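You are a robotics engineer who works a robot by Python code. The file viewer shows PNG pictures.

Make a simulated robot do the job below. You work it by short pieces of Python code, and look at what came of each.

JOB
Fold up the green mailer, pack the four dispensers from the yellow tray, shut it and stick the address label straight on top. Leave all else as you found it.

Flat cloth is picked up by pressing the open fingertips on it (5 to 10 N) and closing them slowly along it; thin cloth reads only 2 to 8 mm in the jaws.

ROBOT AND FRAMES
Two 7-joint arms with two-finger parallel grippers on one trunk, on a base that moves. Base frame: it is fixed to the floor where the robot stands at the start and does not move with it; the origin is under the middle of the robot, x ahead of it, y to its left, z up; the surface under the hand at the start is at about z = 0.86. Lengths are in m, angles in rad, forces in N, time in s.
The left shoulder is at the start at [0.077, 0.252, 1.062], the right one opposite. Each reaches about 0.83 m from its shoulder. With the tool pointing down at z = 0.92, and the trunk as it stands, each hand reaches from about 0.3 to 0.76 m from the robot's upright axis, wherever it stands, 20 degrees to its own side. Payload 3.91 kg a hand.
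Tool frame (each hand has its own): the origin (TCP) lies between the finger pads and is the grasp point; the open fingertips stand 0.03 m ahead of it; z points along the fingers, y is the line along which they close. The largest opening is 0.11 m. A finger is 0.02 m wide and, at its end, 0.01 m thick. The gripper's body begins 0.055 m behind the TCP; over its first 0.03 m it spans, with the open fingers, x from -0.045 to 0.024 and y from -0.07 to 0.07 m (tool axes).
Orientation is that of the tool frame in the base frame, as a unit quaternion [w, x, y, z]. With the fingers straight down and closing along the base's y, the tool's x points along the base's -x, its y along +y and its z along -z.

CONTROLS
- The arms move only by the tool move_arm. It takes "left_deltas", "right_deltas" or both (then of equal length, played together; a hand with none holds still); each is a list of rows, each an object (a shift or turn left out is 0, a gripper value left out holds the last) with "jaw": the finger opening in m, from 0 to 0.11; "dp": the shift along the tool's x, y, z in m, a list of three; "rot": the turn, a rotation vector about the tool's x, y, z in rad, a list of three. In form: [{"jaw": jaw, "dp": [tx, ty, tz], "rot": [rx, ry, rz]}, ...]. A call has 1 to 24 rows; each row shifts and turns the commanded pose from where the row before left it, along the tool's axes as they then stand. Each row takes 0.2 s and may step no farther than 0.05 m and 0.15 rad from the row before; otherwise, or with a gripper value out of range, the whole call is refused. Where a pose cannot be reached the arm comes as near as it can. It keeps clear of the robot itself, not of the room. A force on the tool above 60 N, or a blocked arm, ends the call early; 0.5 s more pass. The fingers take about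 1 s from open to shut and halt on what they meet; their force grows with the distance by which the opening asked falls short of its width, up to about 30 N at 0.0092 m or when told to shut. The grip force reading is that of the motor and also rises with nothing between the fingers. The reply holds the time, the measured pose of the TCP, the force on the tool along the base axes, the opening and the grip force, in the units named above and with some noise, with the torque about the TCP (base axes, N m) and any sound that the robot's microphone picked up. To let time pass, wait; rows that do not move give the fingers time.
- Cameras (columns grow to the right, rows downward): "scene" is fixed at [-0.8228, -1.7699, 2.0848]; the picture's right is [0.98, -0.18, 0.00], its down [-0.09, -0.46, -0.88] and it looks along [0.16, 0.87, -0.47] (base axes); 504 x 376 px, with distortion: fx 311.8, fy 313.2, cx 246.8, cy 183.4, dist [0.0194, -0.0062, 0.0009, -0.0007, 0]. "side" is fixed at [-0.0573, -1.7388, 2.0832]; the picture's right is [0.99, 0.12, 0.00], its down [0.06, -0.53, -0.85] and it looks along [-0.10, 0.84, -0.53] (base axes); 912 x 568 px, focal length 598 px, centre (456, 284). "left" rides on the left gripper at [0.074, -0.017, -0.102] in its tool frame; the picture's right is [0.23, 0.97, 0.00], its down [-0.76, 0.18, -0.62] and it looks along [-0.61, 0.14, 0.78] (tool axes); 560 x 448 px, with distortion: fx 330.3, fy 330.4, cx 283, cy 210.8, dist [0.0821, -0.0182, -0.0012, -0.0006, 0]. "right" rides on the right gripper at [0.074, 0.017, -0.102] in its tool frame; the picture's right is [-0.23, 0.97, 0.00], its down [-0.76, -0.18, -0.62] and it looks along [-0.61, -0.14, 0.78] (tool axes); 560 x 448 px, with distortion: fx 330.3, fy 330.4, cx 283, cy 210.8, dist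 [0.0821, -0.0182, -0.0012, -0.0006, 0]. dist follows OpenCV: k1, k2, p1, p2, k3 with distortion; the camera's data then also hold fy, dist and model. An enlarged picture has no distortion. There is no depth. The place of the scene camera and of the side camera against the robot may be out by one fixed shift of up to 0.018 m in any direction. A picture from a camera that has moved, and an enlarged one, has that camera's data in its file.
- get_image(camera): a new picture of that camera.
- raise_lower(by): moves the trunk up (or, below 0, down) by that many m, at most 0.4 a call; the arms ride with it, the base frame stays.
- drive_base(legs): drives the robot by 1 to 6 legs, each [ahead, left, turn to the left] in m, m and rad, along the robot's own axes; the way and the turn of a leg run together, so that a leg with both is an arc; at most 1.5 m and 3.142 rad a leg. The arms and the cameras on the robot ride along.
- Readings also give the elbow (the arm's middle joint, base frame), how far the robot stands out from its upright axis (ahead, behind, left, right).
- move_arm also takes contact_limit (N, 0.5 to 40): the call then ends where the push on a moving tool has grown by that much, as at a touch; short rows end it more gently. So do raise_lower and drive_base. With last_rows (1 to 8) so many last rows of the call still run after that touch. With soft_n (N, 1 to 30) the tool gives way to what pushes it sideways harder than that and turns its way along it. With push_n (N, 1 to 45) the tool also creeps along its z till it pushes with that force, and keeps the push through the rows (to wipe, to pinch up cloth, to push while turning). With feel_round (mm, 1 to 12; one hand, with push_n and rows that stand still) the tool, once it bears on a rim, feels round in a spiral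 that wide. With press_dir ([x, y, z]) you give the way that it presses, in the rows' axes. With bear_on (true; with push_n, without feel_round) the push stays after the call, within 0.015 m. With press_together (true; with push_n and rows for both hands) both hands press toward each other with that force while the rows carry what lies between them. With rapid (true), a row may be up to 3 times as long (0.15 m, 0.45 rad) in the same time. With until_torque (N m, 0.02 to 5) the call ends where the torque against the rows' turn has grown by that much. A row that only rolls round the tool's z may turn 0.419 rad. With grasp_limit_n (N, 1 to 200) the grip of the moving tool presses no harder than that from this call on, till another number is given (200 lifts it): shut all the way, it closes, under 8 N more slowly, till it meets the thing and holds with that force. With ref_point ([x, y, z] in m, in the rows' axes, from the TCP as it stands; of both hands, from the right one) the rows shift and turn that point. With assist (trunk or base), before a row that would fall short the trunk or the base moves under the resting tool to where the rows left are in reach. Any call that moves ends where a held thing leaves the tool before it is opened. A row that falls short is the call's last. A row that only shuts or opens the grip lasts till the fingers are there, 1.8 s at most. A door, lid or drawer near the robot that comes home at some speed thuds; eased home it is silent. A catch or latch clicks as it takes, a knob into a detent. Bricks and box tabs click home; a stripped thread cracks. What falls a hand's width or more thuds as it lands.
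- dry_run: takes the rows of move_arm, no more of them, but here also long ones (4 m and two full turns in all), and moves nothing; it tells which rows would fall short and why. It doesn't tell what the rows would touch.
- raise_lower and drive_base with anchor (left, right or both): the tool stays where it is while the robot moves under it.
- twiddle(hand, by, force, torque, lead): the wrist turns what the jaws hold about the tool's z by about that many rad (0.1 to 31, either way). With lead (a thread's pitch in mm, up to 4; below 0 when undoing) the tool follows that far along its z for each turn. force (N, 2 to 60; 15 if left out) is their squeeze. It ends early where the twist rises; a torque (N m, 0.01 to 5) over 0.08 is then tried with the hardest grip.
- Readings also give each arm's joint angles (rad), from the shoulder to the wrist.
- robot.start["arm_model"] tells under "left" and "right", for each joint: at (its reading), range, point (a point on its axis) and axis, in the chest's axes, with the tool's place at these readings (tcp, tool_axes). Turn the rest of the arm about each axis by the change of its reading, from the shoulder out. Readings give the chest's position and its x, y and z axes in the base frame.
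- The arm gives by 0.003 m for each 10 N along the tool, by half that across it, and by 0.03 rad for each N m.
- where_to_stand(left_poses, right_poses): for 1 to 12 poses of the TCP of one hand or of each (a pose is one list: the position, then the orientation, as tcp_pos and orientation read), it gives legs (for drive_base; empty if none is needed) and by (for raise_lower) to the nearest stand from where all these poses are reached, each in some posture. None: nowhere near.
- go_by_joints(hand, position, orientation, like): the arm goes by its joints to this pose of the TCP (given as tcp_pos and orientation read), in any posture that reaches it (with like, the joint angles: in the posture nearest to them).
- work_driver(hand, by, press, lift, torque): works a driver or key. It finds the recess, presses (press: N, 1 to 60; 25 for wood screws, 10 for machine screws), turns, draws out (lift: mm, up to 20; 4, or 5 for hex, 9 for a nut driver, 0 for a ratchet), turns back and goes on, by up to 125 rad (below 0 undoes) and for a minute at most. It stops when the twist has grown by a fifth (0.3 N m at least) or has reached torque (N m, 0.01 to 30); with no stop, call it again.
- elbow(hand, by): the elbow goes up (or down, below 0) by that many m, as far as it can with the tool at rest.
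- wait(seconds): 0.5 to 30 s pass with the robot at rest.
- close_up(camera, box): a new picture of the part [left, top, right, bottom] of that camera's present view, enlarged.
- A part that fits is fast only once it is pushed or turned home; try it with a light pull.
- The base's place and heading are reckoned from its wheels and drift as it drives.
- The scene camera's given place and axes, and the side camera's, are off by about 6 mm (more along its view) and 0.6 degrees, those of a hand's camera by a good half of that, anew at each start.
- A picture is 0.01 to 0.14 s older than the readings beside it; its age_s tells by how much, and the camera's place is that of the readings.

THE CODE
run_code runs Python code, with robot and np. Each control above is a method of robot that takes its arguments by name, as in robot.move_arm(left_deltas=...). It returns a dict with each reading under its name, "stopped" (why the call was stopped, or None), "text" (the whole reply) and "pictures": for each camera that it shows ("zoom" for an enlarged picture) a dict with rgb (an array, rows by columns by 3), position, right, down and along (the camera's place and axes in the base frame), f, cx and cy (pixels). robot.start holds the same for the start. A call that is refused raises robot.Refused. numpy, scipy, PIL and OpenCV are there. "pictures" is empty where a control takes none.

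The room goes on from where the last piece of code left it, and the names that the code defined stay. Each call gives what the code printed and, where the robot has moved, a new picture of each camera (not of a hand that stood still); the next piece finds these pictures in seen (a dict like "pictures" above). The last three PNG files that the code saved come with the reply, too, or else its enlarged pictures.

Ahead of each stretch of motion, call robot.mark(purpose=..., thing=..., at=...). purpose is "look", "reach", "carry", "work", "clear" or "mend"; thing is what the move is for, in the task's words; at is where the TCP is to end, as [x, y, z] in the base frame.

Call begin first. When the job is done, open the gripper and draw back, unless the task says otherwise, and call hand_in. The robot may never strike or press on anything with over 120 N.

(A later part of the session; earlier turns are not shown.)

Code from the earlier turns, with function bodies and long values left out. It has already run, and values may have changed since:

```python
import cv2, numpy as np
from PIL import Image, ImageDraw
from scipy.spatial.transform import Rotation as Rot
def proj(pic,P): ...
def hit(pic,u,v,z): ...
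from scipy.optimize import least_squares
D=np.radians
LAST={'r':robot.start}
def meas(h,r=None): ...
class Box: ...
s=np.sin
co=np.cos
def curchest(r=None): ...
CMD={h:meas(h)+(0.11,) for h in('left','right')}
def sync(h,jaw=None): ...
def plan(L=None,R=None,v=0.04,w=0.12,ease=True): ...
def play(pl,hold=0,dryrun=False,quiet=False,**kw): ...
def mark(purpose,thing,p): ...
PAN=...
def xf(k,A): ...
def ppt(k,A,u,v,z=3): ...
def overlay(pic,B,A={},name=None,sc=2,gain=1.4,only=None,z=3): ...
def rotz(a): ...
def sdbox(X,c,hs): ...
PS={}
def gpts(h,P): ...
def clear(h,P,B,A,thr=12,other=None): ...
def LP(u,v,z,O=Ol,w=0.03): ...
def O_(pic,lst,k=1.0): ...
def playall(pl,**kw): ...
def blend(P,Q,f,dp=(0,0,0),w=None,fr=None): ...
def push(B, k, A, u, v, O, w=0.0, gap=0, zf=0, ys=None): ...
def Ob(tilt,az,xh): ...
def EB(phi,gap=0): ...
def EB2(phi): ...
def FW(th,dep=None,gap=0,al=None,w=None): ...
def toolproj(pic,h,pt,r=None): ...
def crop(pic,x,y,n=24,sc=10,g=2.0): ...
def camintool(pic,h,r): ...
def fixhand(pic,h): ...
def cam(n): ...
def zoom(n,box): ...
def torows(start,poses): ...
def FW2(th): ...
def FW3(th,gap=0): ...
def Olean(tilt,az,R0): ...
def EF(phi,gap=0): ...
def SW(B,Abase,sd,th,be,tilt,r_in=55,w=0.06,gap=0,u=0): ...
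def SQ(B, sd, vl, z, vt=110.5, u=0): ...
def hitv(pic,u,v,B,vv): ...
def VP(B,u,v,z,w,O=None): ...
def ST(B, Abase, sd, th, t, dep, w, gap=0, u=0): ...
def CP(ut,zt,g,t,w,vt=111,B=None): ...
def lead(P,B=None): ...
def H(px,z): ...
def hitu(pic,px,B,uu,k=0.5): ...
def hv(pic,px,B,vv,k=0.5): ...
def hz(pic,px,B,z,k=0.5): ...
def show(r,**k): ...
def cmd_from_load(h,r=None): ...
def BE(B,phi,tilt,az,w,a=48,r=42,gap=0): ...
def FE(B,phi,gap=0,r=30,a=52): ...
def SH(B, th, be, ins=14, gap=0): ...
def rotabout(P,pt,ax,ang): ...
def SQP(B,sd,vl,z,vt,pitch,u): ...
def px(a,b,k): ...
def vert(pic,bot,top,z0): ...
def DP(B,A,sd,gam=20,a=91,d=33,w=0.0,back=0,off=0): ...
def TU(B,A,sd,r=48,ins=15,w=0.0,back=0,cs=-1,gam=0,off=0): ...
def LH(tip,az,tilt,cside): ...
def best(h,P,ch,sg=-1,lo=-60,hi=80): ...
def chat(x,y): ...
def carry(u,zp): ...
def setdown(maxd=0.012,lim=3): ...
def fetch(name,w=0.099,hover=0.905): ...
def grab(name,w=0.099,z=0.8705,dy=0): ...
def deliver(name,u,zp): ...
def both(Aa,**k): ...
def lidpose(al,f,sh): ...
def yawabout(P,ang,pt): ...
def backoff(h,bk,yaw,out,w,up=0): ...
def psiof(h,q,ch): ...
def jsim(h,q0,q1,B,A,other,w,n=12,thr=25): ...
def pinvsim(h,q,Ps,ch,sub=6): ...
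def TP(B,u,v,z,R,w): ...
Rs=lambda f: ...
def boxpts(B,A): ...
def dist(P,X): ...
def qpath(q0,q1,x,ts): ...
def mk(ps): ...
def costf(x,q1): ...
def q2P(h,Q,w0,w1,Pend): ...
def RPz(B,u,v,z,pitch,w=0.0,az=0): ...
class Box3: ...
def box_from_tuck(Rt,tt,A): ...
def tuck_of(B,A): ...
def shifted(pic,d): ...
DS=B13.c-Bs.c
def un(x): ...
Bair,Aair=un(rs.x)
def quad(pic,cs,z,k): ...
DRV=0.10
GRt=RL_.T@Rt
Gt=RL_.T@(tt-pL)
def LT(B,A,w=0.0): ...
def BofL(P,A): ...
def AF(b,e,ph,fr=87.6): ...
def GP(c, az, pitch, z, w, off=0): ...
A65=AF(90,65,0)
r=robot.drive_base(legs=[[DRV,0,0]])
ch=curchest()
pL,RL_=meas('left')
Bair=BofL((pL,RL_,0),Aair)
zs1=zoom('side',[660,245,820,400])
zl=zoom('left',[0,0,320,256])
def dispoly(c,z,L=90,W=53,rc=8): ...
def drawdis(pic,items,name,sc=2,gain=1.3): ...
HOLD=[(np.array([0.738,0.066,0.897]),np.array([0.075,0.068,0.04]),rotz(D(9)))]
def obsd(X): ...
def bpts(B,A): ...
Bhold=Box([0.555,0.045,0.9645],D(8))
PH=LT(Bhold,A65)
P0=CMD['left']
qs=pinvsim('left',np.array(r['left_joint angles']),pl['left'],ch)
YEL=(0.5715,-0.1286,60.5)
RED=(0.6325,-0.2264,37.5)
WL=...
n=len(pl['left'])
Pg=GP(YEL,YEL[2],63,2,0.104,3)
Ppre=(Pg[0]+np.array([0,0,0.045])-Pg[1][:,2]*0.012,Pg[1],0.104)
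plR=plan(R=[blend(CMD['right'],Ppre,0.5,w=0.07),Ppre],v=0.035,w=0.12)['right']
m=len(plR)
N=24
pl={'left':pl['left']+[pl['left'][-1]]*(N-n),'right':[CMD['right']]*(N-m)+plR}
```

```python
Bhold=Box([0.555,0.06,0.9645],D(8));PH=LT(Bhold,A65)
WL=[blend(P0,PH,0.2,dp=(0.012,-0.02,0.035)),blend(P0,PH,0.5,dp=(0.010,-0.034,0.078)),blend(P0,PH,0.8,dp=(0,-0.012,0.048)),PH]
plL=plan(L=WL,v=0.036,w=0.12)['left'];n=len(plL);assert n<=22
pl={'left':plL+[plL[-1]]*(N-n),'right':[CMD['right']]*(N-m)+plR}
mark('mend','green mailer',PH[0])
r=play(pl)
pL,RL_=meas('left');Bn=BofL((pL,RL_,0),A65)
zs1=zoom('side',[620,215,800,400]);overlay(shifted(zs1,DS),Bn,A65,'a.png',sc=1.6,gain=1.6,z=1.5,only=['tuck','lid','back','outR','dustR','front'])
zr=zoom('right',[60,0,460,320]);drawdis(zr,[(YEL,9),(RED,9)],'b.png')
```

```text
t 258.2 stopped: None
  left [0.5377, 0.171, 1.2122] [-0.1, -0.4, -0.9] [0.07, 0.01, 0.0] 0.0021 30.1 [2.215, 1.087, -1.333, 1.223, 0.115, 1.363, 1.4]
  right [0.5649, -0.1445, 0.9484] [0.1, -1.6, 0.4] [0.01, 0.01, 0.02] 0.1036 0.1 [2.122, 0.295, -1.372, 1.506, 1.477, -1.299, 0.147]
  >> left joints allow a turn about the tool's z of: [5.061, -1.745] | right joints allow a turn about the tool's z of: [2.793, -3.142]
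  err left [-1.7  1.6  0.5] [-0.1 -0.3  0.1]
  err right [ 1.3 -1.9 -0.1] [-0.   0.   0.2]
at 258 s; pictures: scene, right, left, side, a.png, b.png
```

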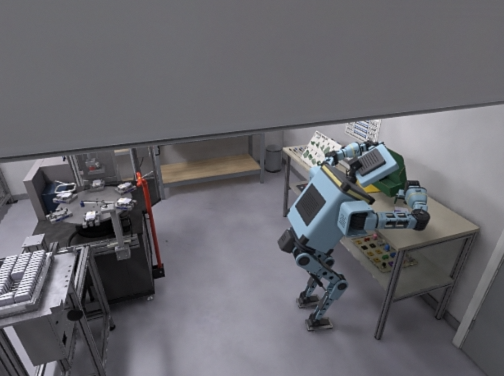

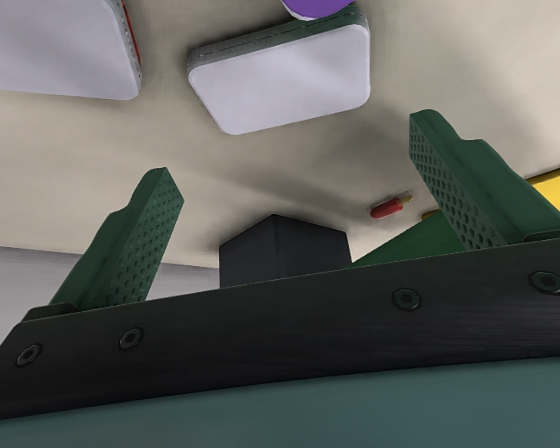

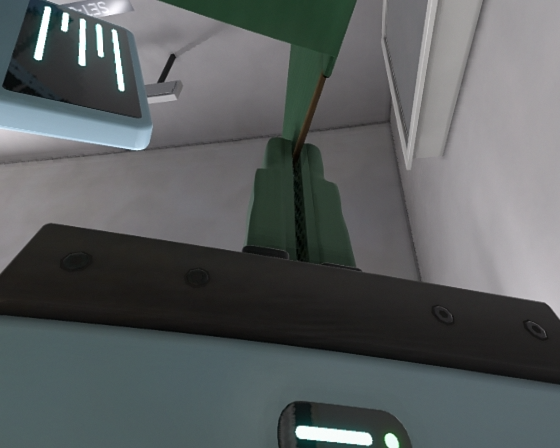

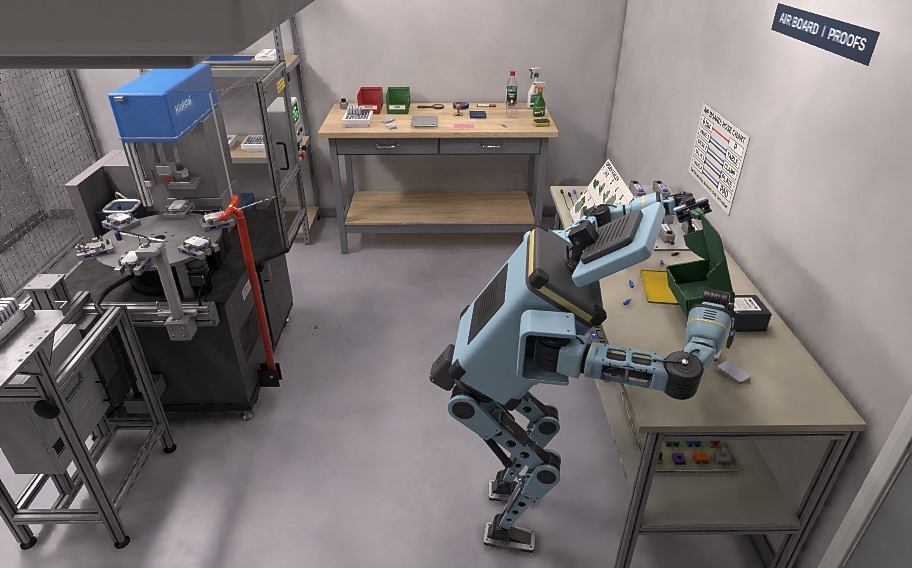

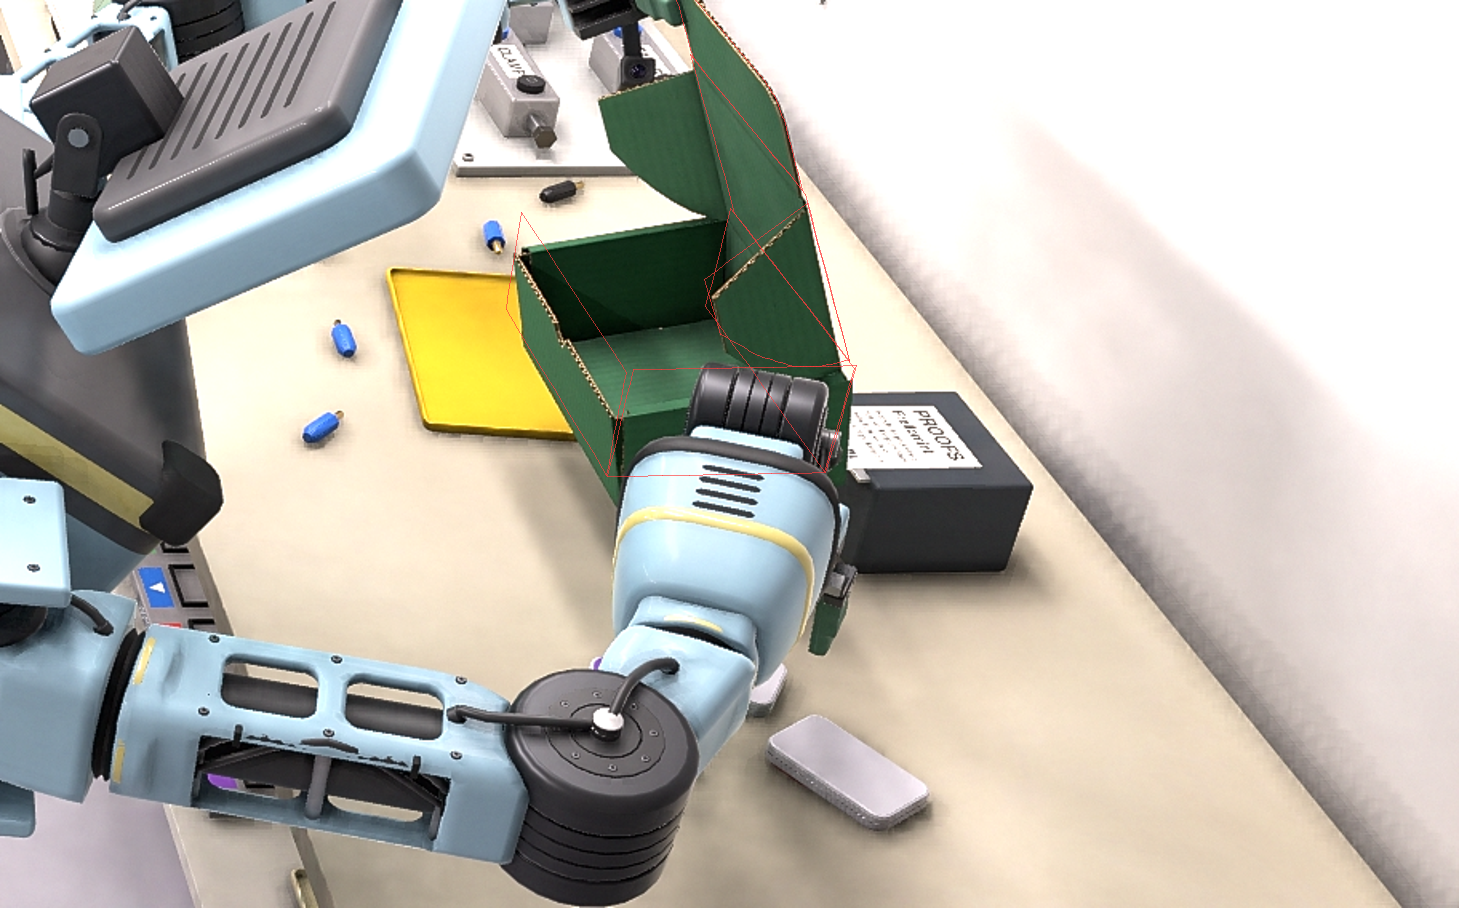

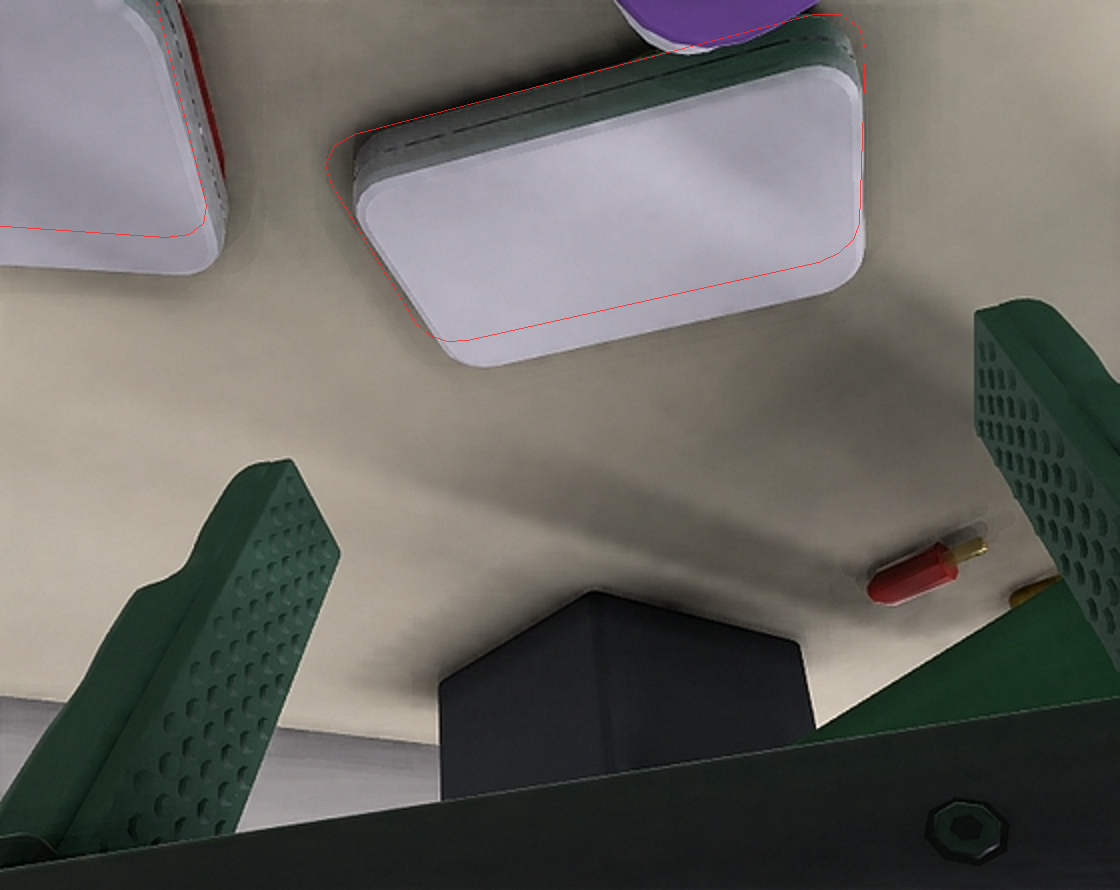

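```python
zs1=zoom('side',[655,195,775,320]);Image.fromarray(np.clip(zs1['rgb']*1.8,0,255).astype(np.uint8)).resize((1459,909),Image.BICUBIC).save('a.png')
# edge points of the top faces / seams
def edgefit(items,c0,free_size=False):
    def f(x):
        o=[];a=np.array([co(D(x[2])),s(D(x[2]))]);b=np.array([-a[1],a[0]])
        for pic,uv,z,sdn,ins in items:
            X=(hit(pic,uv[0],uv[1],0.8595+z/1000)[:2]*1000-x[:2]);W,L=(x[3],x[4]) if free_size else (54,90)
            o.append({'far':X@a-W/2+ins,'near':X@a+W/2-ins,'left':X@b-L/2+ins,'right':X@b+L/2-ins}[sdn])
        return np.array(o)
    rr=least_squares(f,np.r_[c0[0]*1000,c0[1]*1000,c0[2],54,90][:5 if free_size else 3]);print(rr.x.round(1),rr.fun.round(1));return (rr.x[0]/1000,rr.x[1]/1000,rr.x[2])
def E(pic,k,z,sdn,pts,ins=0): return [(pic,((a+0.5)/k-0.5,(b+0.5)/k-0.5),z,sdn,ins) for a,b in pts]
it=E(zr,2,14.5,'far',[(500,366),(830,293)],1)+E(zr,2,8.5,'near',[(400,153),(790,39)])+E(zr,2,13,'right',[(360,225),(440,343)],0.5)+E(zr,2,13,'left',[(862,100),(866,240)],0.5)
Y1=edgefit(it,YEL,True)
it2=E(zl,2,8.5,'far',[(280,652),(425,795)])+E(zl,2,14.5,'near',[(520,505),(755,755)],1)+E(zl,2,14,'right',[(300,552),(455,485)],1)+E(zl,2,14,'left',[(765,810),(725,848)],0.5)
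Y2=edgefit(it2,YEL,True)
it3=E(zl,2,8.5,'far',[(240,120),(330,335)])+E(zl,2,14.5,'near',[(492,125),(592,355)],1)+E(zl,2,14,'right',[(275,54),(445,92)],1)+E(zl,2,9,'left',[(420,396),(560,399)],0)
R2=edgefit(it3,RED,True)
it4=E(zr,2,14.5,'far',[(5,265),(180,275)],1)+E(zr,2,9,'left',[(175,15),(215,170)],0)
edgefit(it4,RED)
print(B_:=BofL((pL,RL_,0),A65).c)
```

```text
[ 572.5 -124.    62.    53.    87.4] [-0.8  0.8  0.4 -0.4 -0.4  0.4 -0.4  0.4]
[ 570.3 -124.9   63.7   54.4   87.3] [ 0.3 -0.3  0.  -0.  -0.3  0.3  0.  -0. ]
[ 630.2 -222.1   39.9   53.2   83.8] [ 0.5 -0.5 -0.5  0.5 -0.1  0.1  0.3 -0.3]
[ 634.2 -222.    38.4] [-0.2  0.2 -0.2  0.2]
[0.5547 0.0614 0.9652]
at 258 s; pictures: a.png
```

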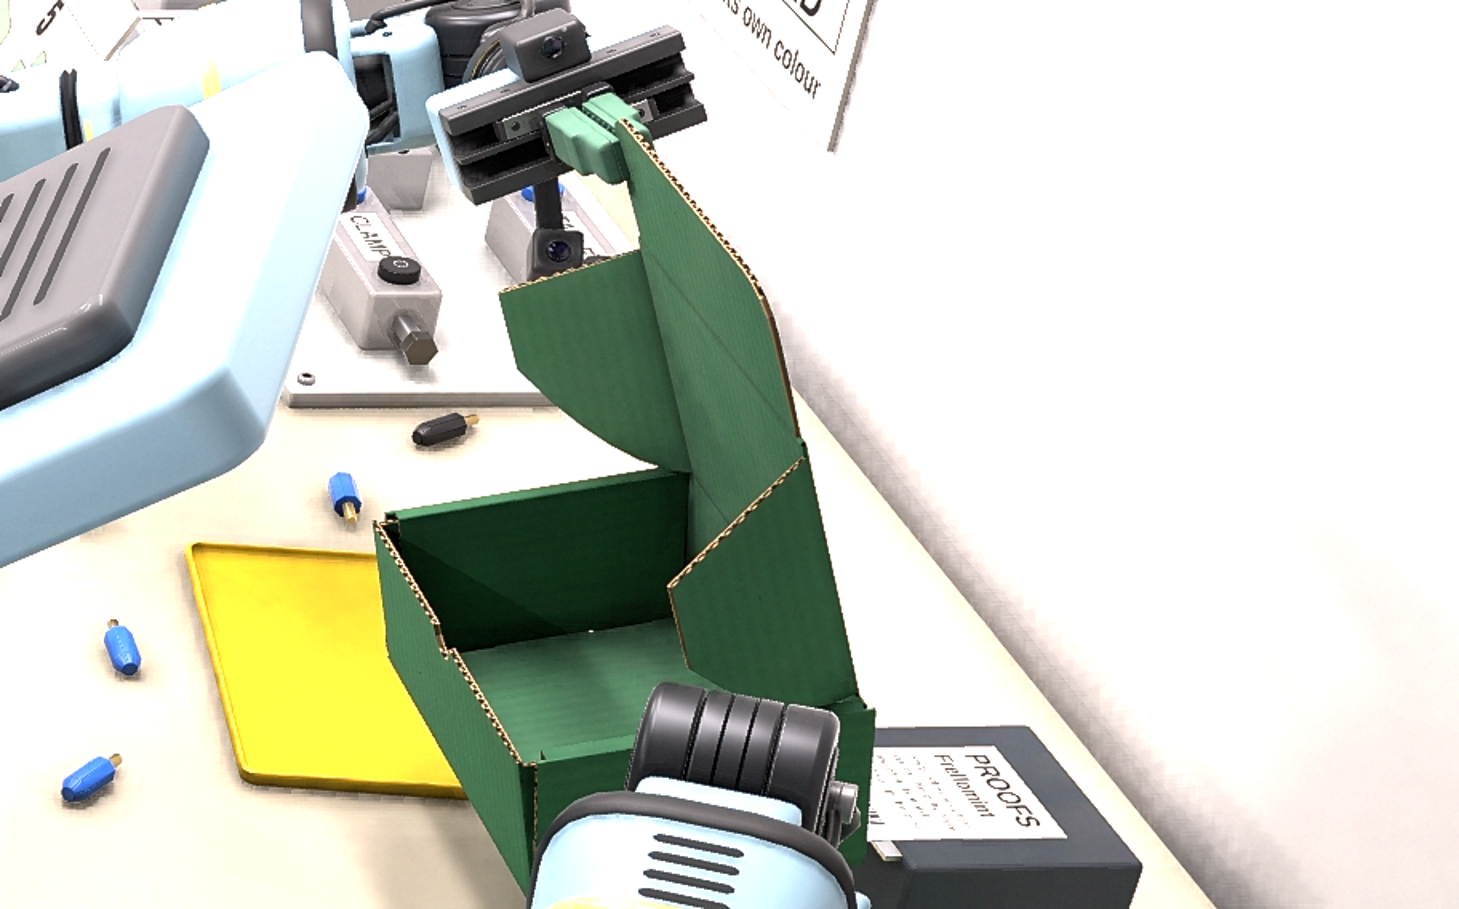

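```python
YEL=(0.572,-0.1243,62.3);RED=(0.633,-0.2222,39)
Pg=GP(YEL,YEL[2],63,3,0.102,4)
mark('mend','yellow dispenser',Pg[0])
pl=plan(R=[(Pg[0]+np.array([0,0,0.022]),Pg[1],0.102),Pg],v=0.02);pl['right']+=[Pg,(Pg[0],Pg[1],0.07)]
r=play(pl,grasp_limit_n=14)
assert r['stopped'] is None and 0.084<r['right_finger_gap']<0.092
Pd=GP(RED,RED[2],63,3+17,0.07,4);Pc=CMD['right']
mark('mend','yellow dispenser',Pd[0])
W=[blend(Pc,Pd,0.08,dp=(0,0,0.020),fr=0.05),blend(Pc,Pd,0.5,dp=(0,0,0.022)),blend(Pc,Pd,0.95,dp=(0,0,0.011),fr=1),Pd]
r=play(plan(R=W,v=0.024,w=0.1),hold=1)
zr=zoom('right',[60,0,460,320]);drawdis(zr,[(RED,9)],'b.png')
```

```text
t 260.6 stopped: None
  left [0.5378, 0.171, 1.212] [-0.2, -0.1, -0.1] [0.1, 0.04, 0.02] 0.0021 29.6 [2.217, 1.087, -1.332, 1.223, 0.115, 1.363, 1.403]
  right [0.5671, -0.1333, 0.8932] [-0.6, 0.4, 0.4] [0.01, 0.05, 0.01] 0.0874 13.8 [2.049, 0.272, -1.424, 1.478, 1.424, -1.215, 0.106]
  >> right joints allow a turn about the tool's z of: [2.967, -2.967]
  err right [-0.4 -0.5 -0.6] [-0.1  0.2  0.1]
t 262.4 stopped: None
  left [0.5379, 0.1711, 1.212] [-0.3, 0.3, -0.9] [0.08, 0.05, -0.02] 0.0021 30.1 [2.218, 1.087, -1.332, 1.223, 0.113, 1.361, 1.405]
  right [0.6258, -0.2291, 0.912] [0.1, -0.1, 0.2] [0.01, 0.01, 0.0] 0.0873 14.6 [2.086, 0.419, -1.419, 1.456, 1.344, -1.25, 0.365]
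  >> right joints allow a turn about the tool's z of: [3.316, -3.316]
  err right [ 0.3 -0.8  1.2] [ 0.2 -0.1 -0. ]
at 262 s; pictures: scene, right, side, b.png
```

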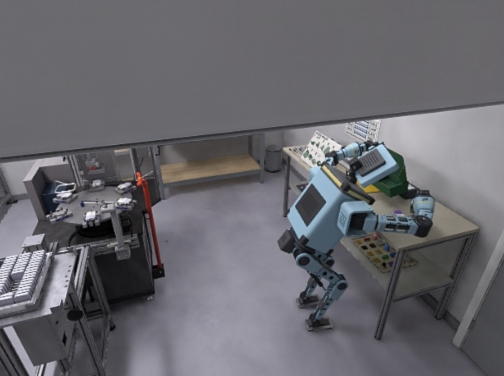

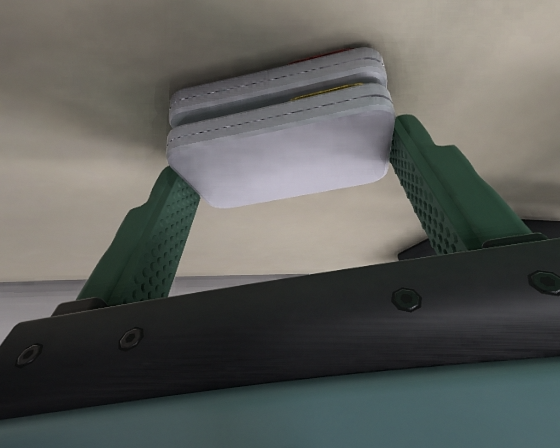

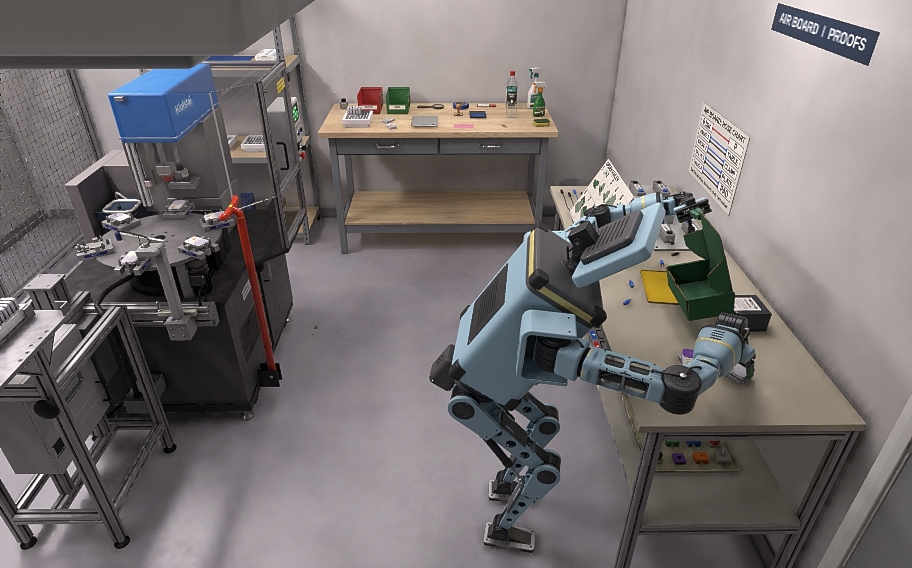

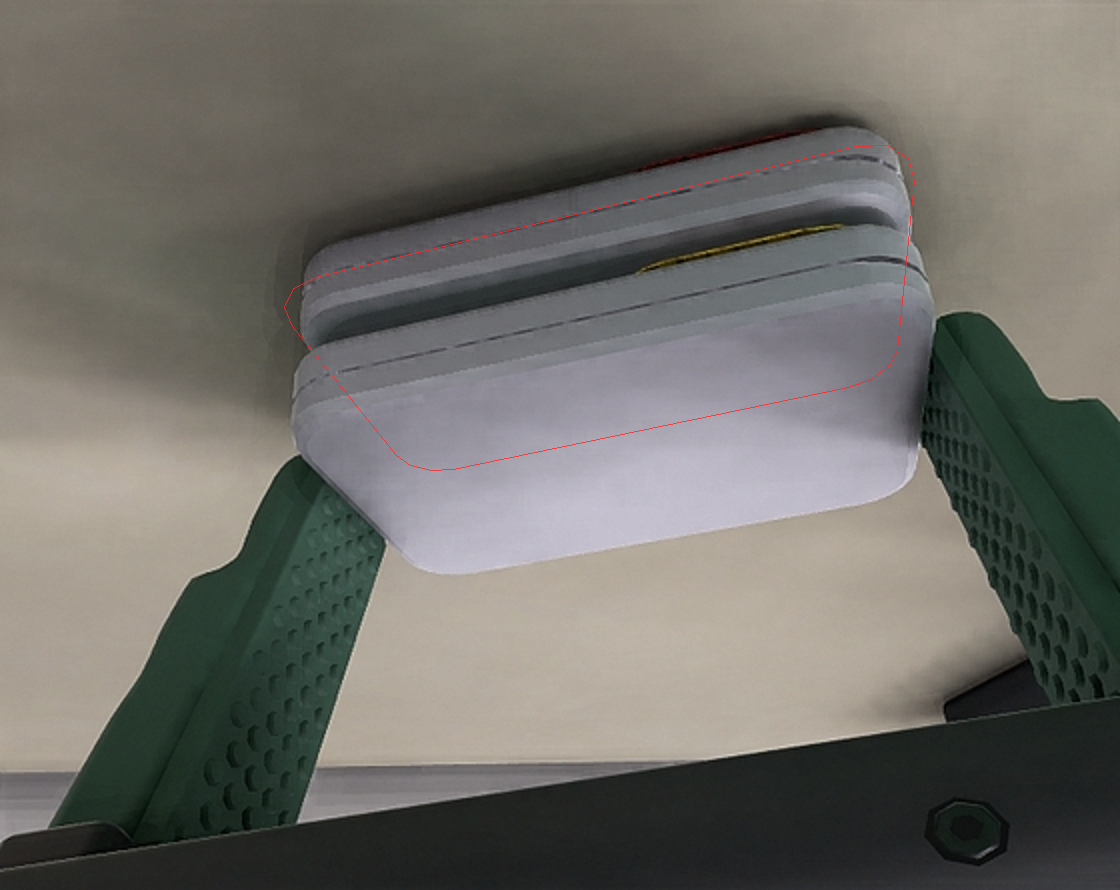

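```python
Pd2=GP(RED,RED[2],63,3+14,0.07,4);Pg2=GP(RED,RED[2],63,1.5,0.098,4)
mark('mend','red and yellow dispensers',Pg2[0])
rows=[Pd2,(Pd2[0],Pd2[1],0.098),blend(Pd2,Pg2,0.55,w=0.098),Pg2,Pg2,(Pg2[0],Pg2[1],0.06)]
r=play({'right':rows},grasp_limit_n=26)
assert r['stopped'] is None and 0.083<r['right_finger_gap']<0.092
Pc=CMD['right'];Pu=(Pc[0]+np.array([-0.003,-0.002,0.028]),Pc[1],0.06)
mark('mend','red and yellow dispensers',Pu[0])
r=play(plan(R=[Pu],v=0.016))
zs1=zoom('side',[640,190,800,400]);Image.fromarray(np.clip(zs1['rgb']*1.6,0,255).astype(np.uint8)).resize((1824,1136),Image.BICUBIC).crop((400,0,1400,1136)).save('a.png')
zr=zoom('right',[60,0,460,320]);drawdis(zr,[],'b.png')
```

```text
t 264.5 stopped: None
  left [0.5378, 0.171, 1.2121] [-0.8, 0.3, -1.2] [0.08, 0.04, 0.01] 0.0021 30.2 [2.218, 1.087, -1.332, 1.223, 0.113, 1.361, 1.403]
  right [0.6242, -0.2292, 0.8911] [-0.6, -0.6, 0.8] [0.02, 0.0, 0.0] 0.0883 24.1 [2.054, 0.421, -1.428, 1.463, 1.316, -1.223, 0.37]
  >> right joints allow a turn about the tool's z of: [3.316, -3.316]
  err right [-1.3 -0.9 -1.2] [ 0.1  0.1 -0. ]
t 265.6 stopped: None
  left [0.5375, 0.171, 1.2117] [0.8, -0.7, -0.9] [0.14, 0.01, -0.04] 0.0021 29.9 [2.211, 1.089, -1.333, 1.225, 0.115, 1.363, 1.398]
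  right [0.6218, -0.2311, 0.9199] [-0.9, 0.0, 0.6] [-0.01, 0.01, -0.01] 0.0882 23.6 [2.094, 0.429, -1.417, 1.473, 1.353, -1.258, 0.372]
  >> right joints allow a turn about the tool's z of: [2.618, -3.316]
  err right [-0.7 -0.8 -0.4] [ 0.1  0.1 -0. ]
at 266 s; pictures: scene, right, side, a.png, b.png
```

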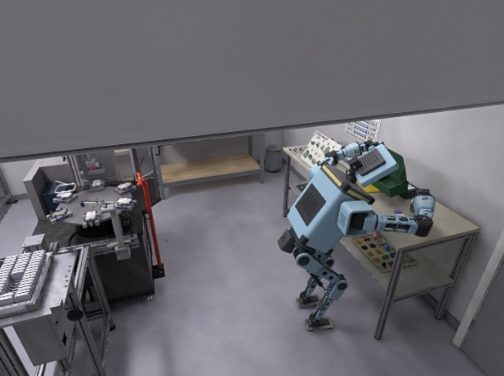

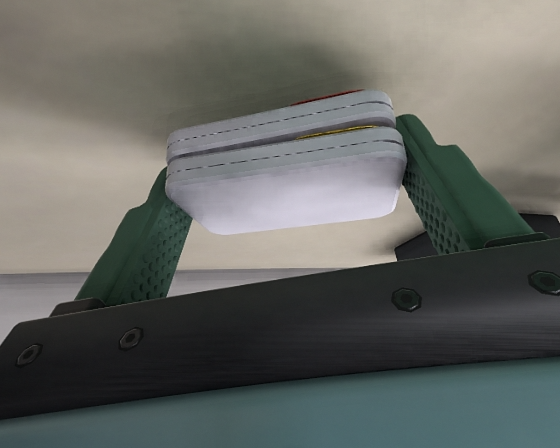

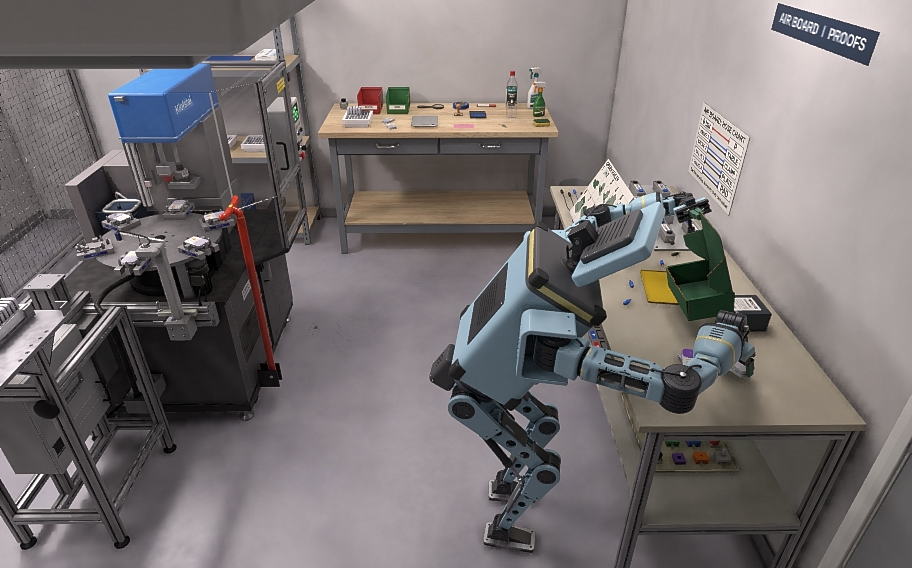

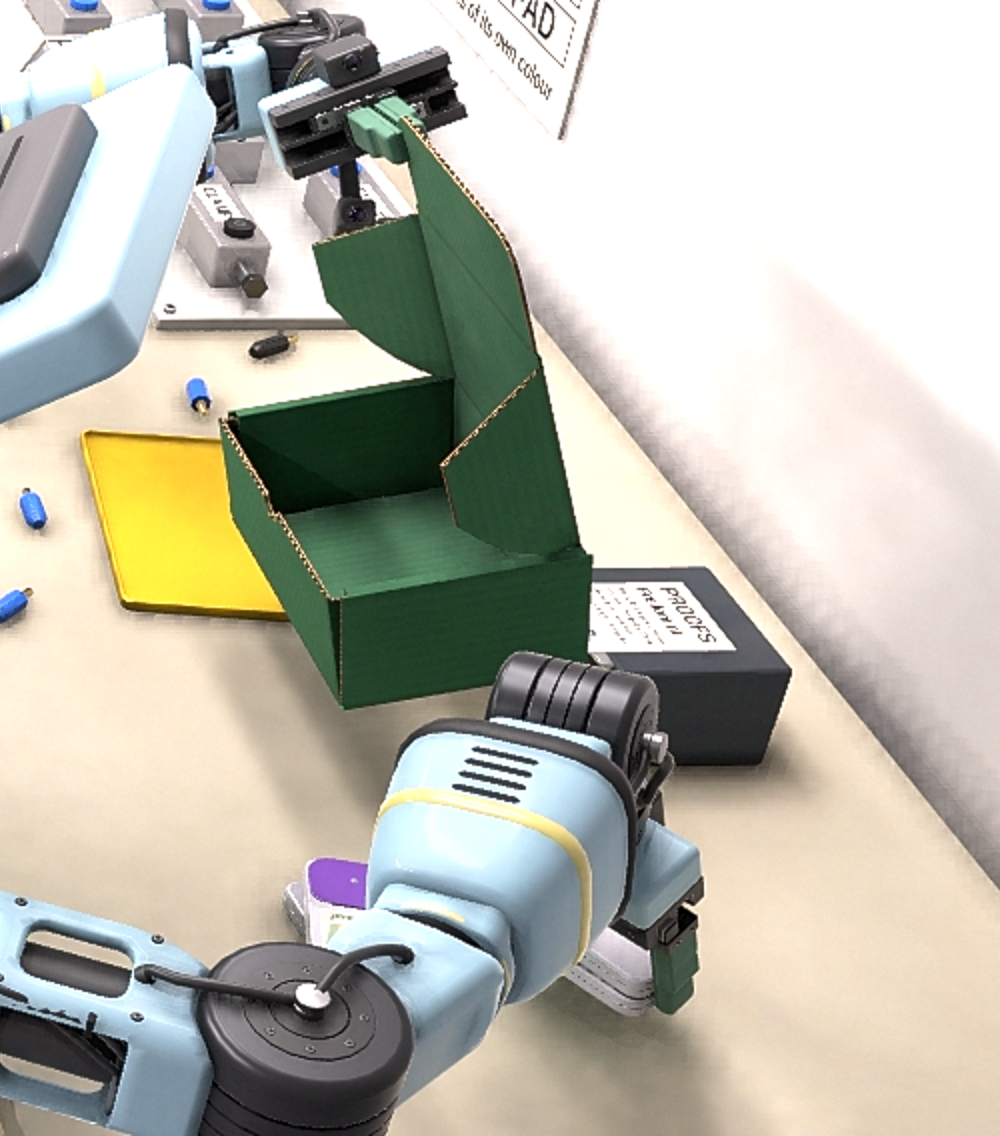

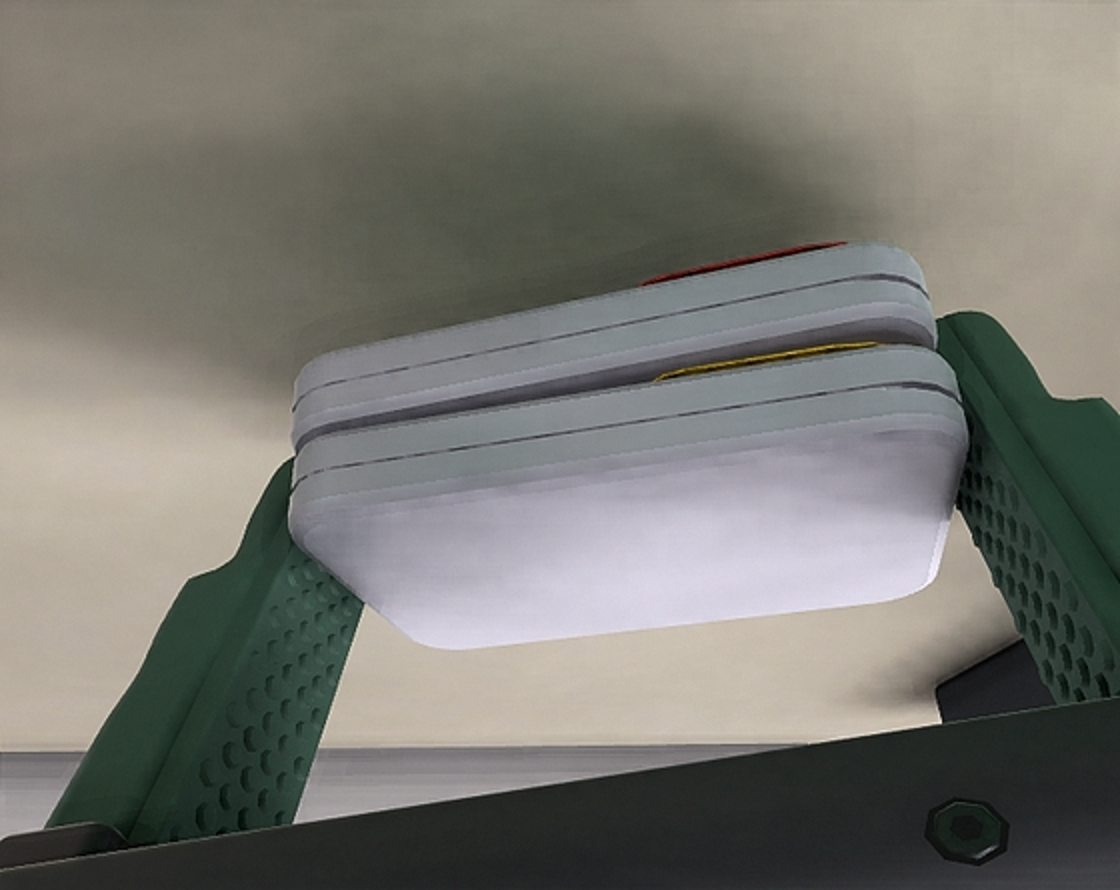

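```python
def fitheld(obs,A0,free,wt=0.3,wr=0.0):
    pL,RL_=meas('left');Rt0,tt0=RL_@GRt,pL+RL_@Gt;piv=pL+RL_[:,2]*0.025
    def un(x):
        Q=Rot.from_rotvec(x[3:6]/100).as_matrix();A=dict(A0);A.update(zip(free,x[6:]))
        return box_from_tuck(Q@Rt0,piv+Q@(tt0-piv)+x[:3]/1000,A),A
    def f(x):
        B,A=un(x);o=[]
        for pic,k,pt,uv in obs:
            X=B.P(*ppt(k,A,*pt));o+=list((proj(pic,X)-uv)*np.linalg.norm(X-pic['position'])/pic['f']*1000)
        return np.r_[o,x[:3]*wt,x[3:6]*wr,(A['back']-91)*0.2]
    rs=least_squares(f,np.r_[np.zeros(6),[A0[k] for k in free]].astype(float),loss='soft_l1',f_scale=1.5);B,A=un(rs.x)
    print('shift',rs.x[:3].round(1),'rot deg',np.degrees(rs.x[3:6]/100).round(1),dict(zip(free,rs.x[6:].round(1))),'res',rs.fun.round(1))
    print(B.c,'ypr',Rot.from_matrix(B.R).as_euler('ZYX',degrees=True).round(1),'e',180-A['back']-A['lid']);return B,A
zs1s=shifted(zs1,DS)
pts_=[('front',(-154.5,105,1.5),(221,420)),('front',(-154.5,-105,1.5),(330,598)),('base',(-73,-108.5,86),(341,599)),('base',(-73,-108.5,0),(344,708)),('base',(73,-108.5,86),(592,556)),('dustL',(261,170,1.5),(314,245)),('dustL',(215,170,3),(326,301)),('dustR',(261,-170,1.5),(442,465)),('dustR',(215,-170,1.5),(456,525)),('lid',(294,-97.5,1.5),(539,358)),('dustR',(287,-98,1.5),(539,371)),('dustL',(287,98,1.5),(417,215)),('tuck',(369,74,1.5),(404,118)),('tuck',(369,-74,1.5),(505,238))]
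obs=O_(zs1s,[(a,b,(c[0]+400,c[1])) for a,b,c in pts_],1/2)
Bh,Ah=fitheld(obs,AF(91,75,0),['tuck','lid','back','front','dustL','dustR'])
overlay(zs1s,Bh,Ah,sc=2,gain=1.6,z=1.5).crop((400,0,1400,900)).save('a.png')
```

```text
shift [ 3.2 -0.6 -4.3] rot deg [ 0.   2.4 -0.3] {'tuck': np.float64(-0.4), 'lid': np.float64(8.8), 'back': np.float64(92.2), 'front': np.float64(86.4), 'dustL': np.float64(49.2), 'dustR': np.float64(73.9)} res [-0.4 -0.5  0.5  1.2  0.3 -1.1 -1.1  2.2  0.3 -2.9 -0.7 -1.1  0.4  0.8 -0.5  0.1 -0.1  1.   0.2  1.3  1.1 -0.5 -0.3 -1.   1.8  1.7 -2.3 -2.5  1.  -0.2 -1.3
  0.   0.  -0.   0.2]
[0.5725 0.0643 0.9446] ypr [  7.7 -12.2   0.3] e 78.94845907786384
at 266 s; pictures: a.png
```

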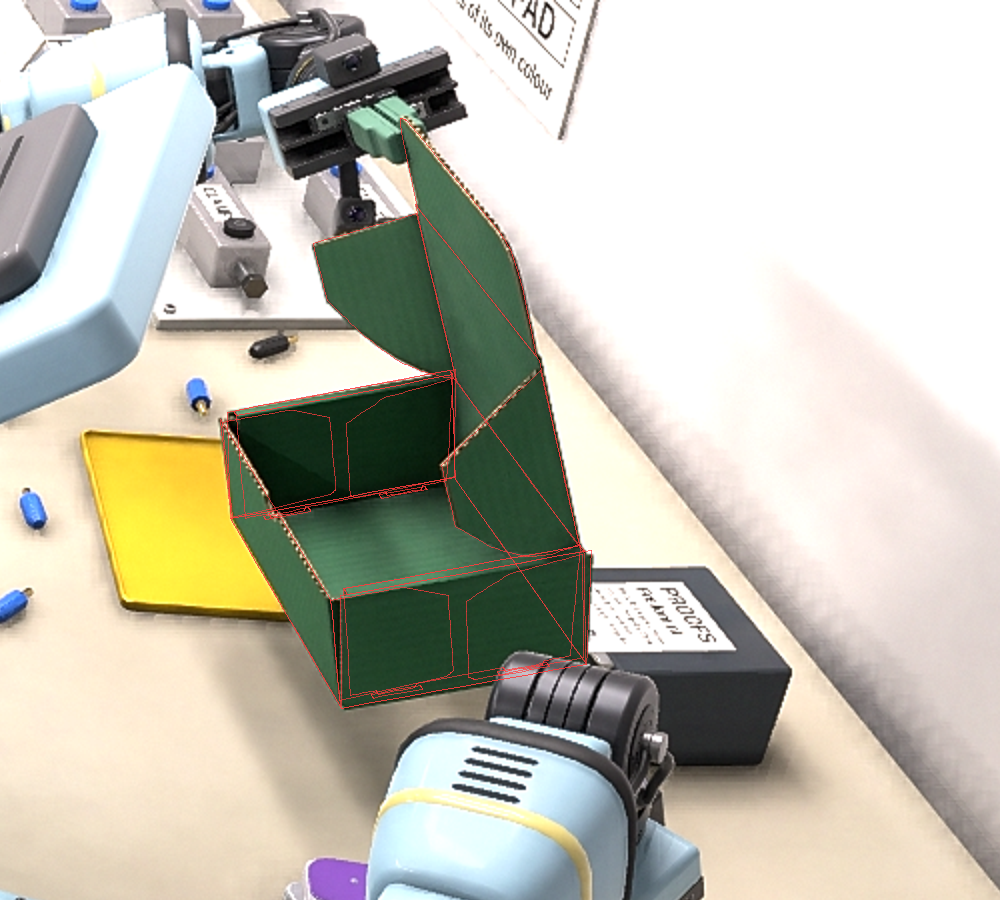

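```python
zc=zoom('scene',[355,135,430,215]);cl=cam('left')
overlay(zc,Bh,Ah,'c.png',sc=2.2,gain=1.7,z=1.5,only=['dustL','dustR','lid','outR','front'])
overlay(cl,Bh,Ah,'b.png',sc=2,gain=1.5,z=1.5,only=['dustL','dustR','lid','tuck'])
zs3=zoom('side',[690,255,750,315]);Image.fromarray(np.clip(zs3['rgb']*2.2,0,255).astype(np.uint8)).resize((1459,909),Image.BICUBIC).save('a.png')
```

```text
at 266 s; pictures: c.png, b.png, a.png
```

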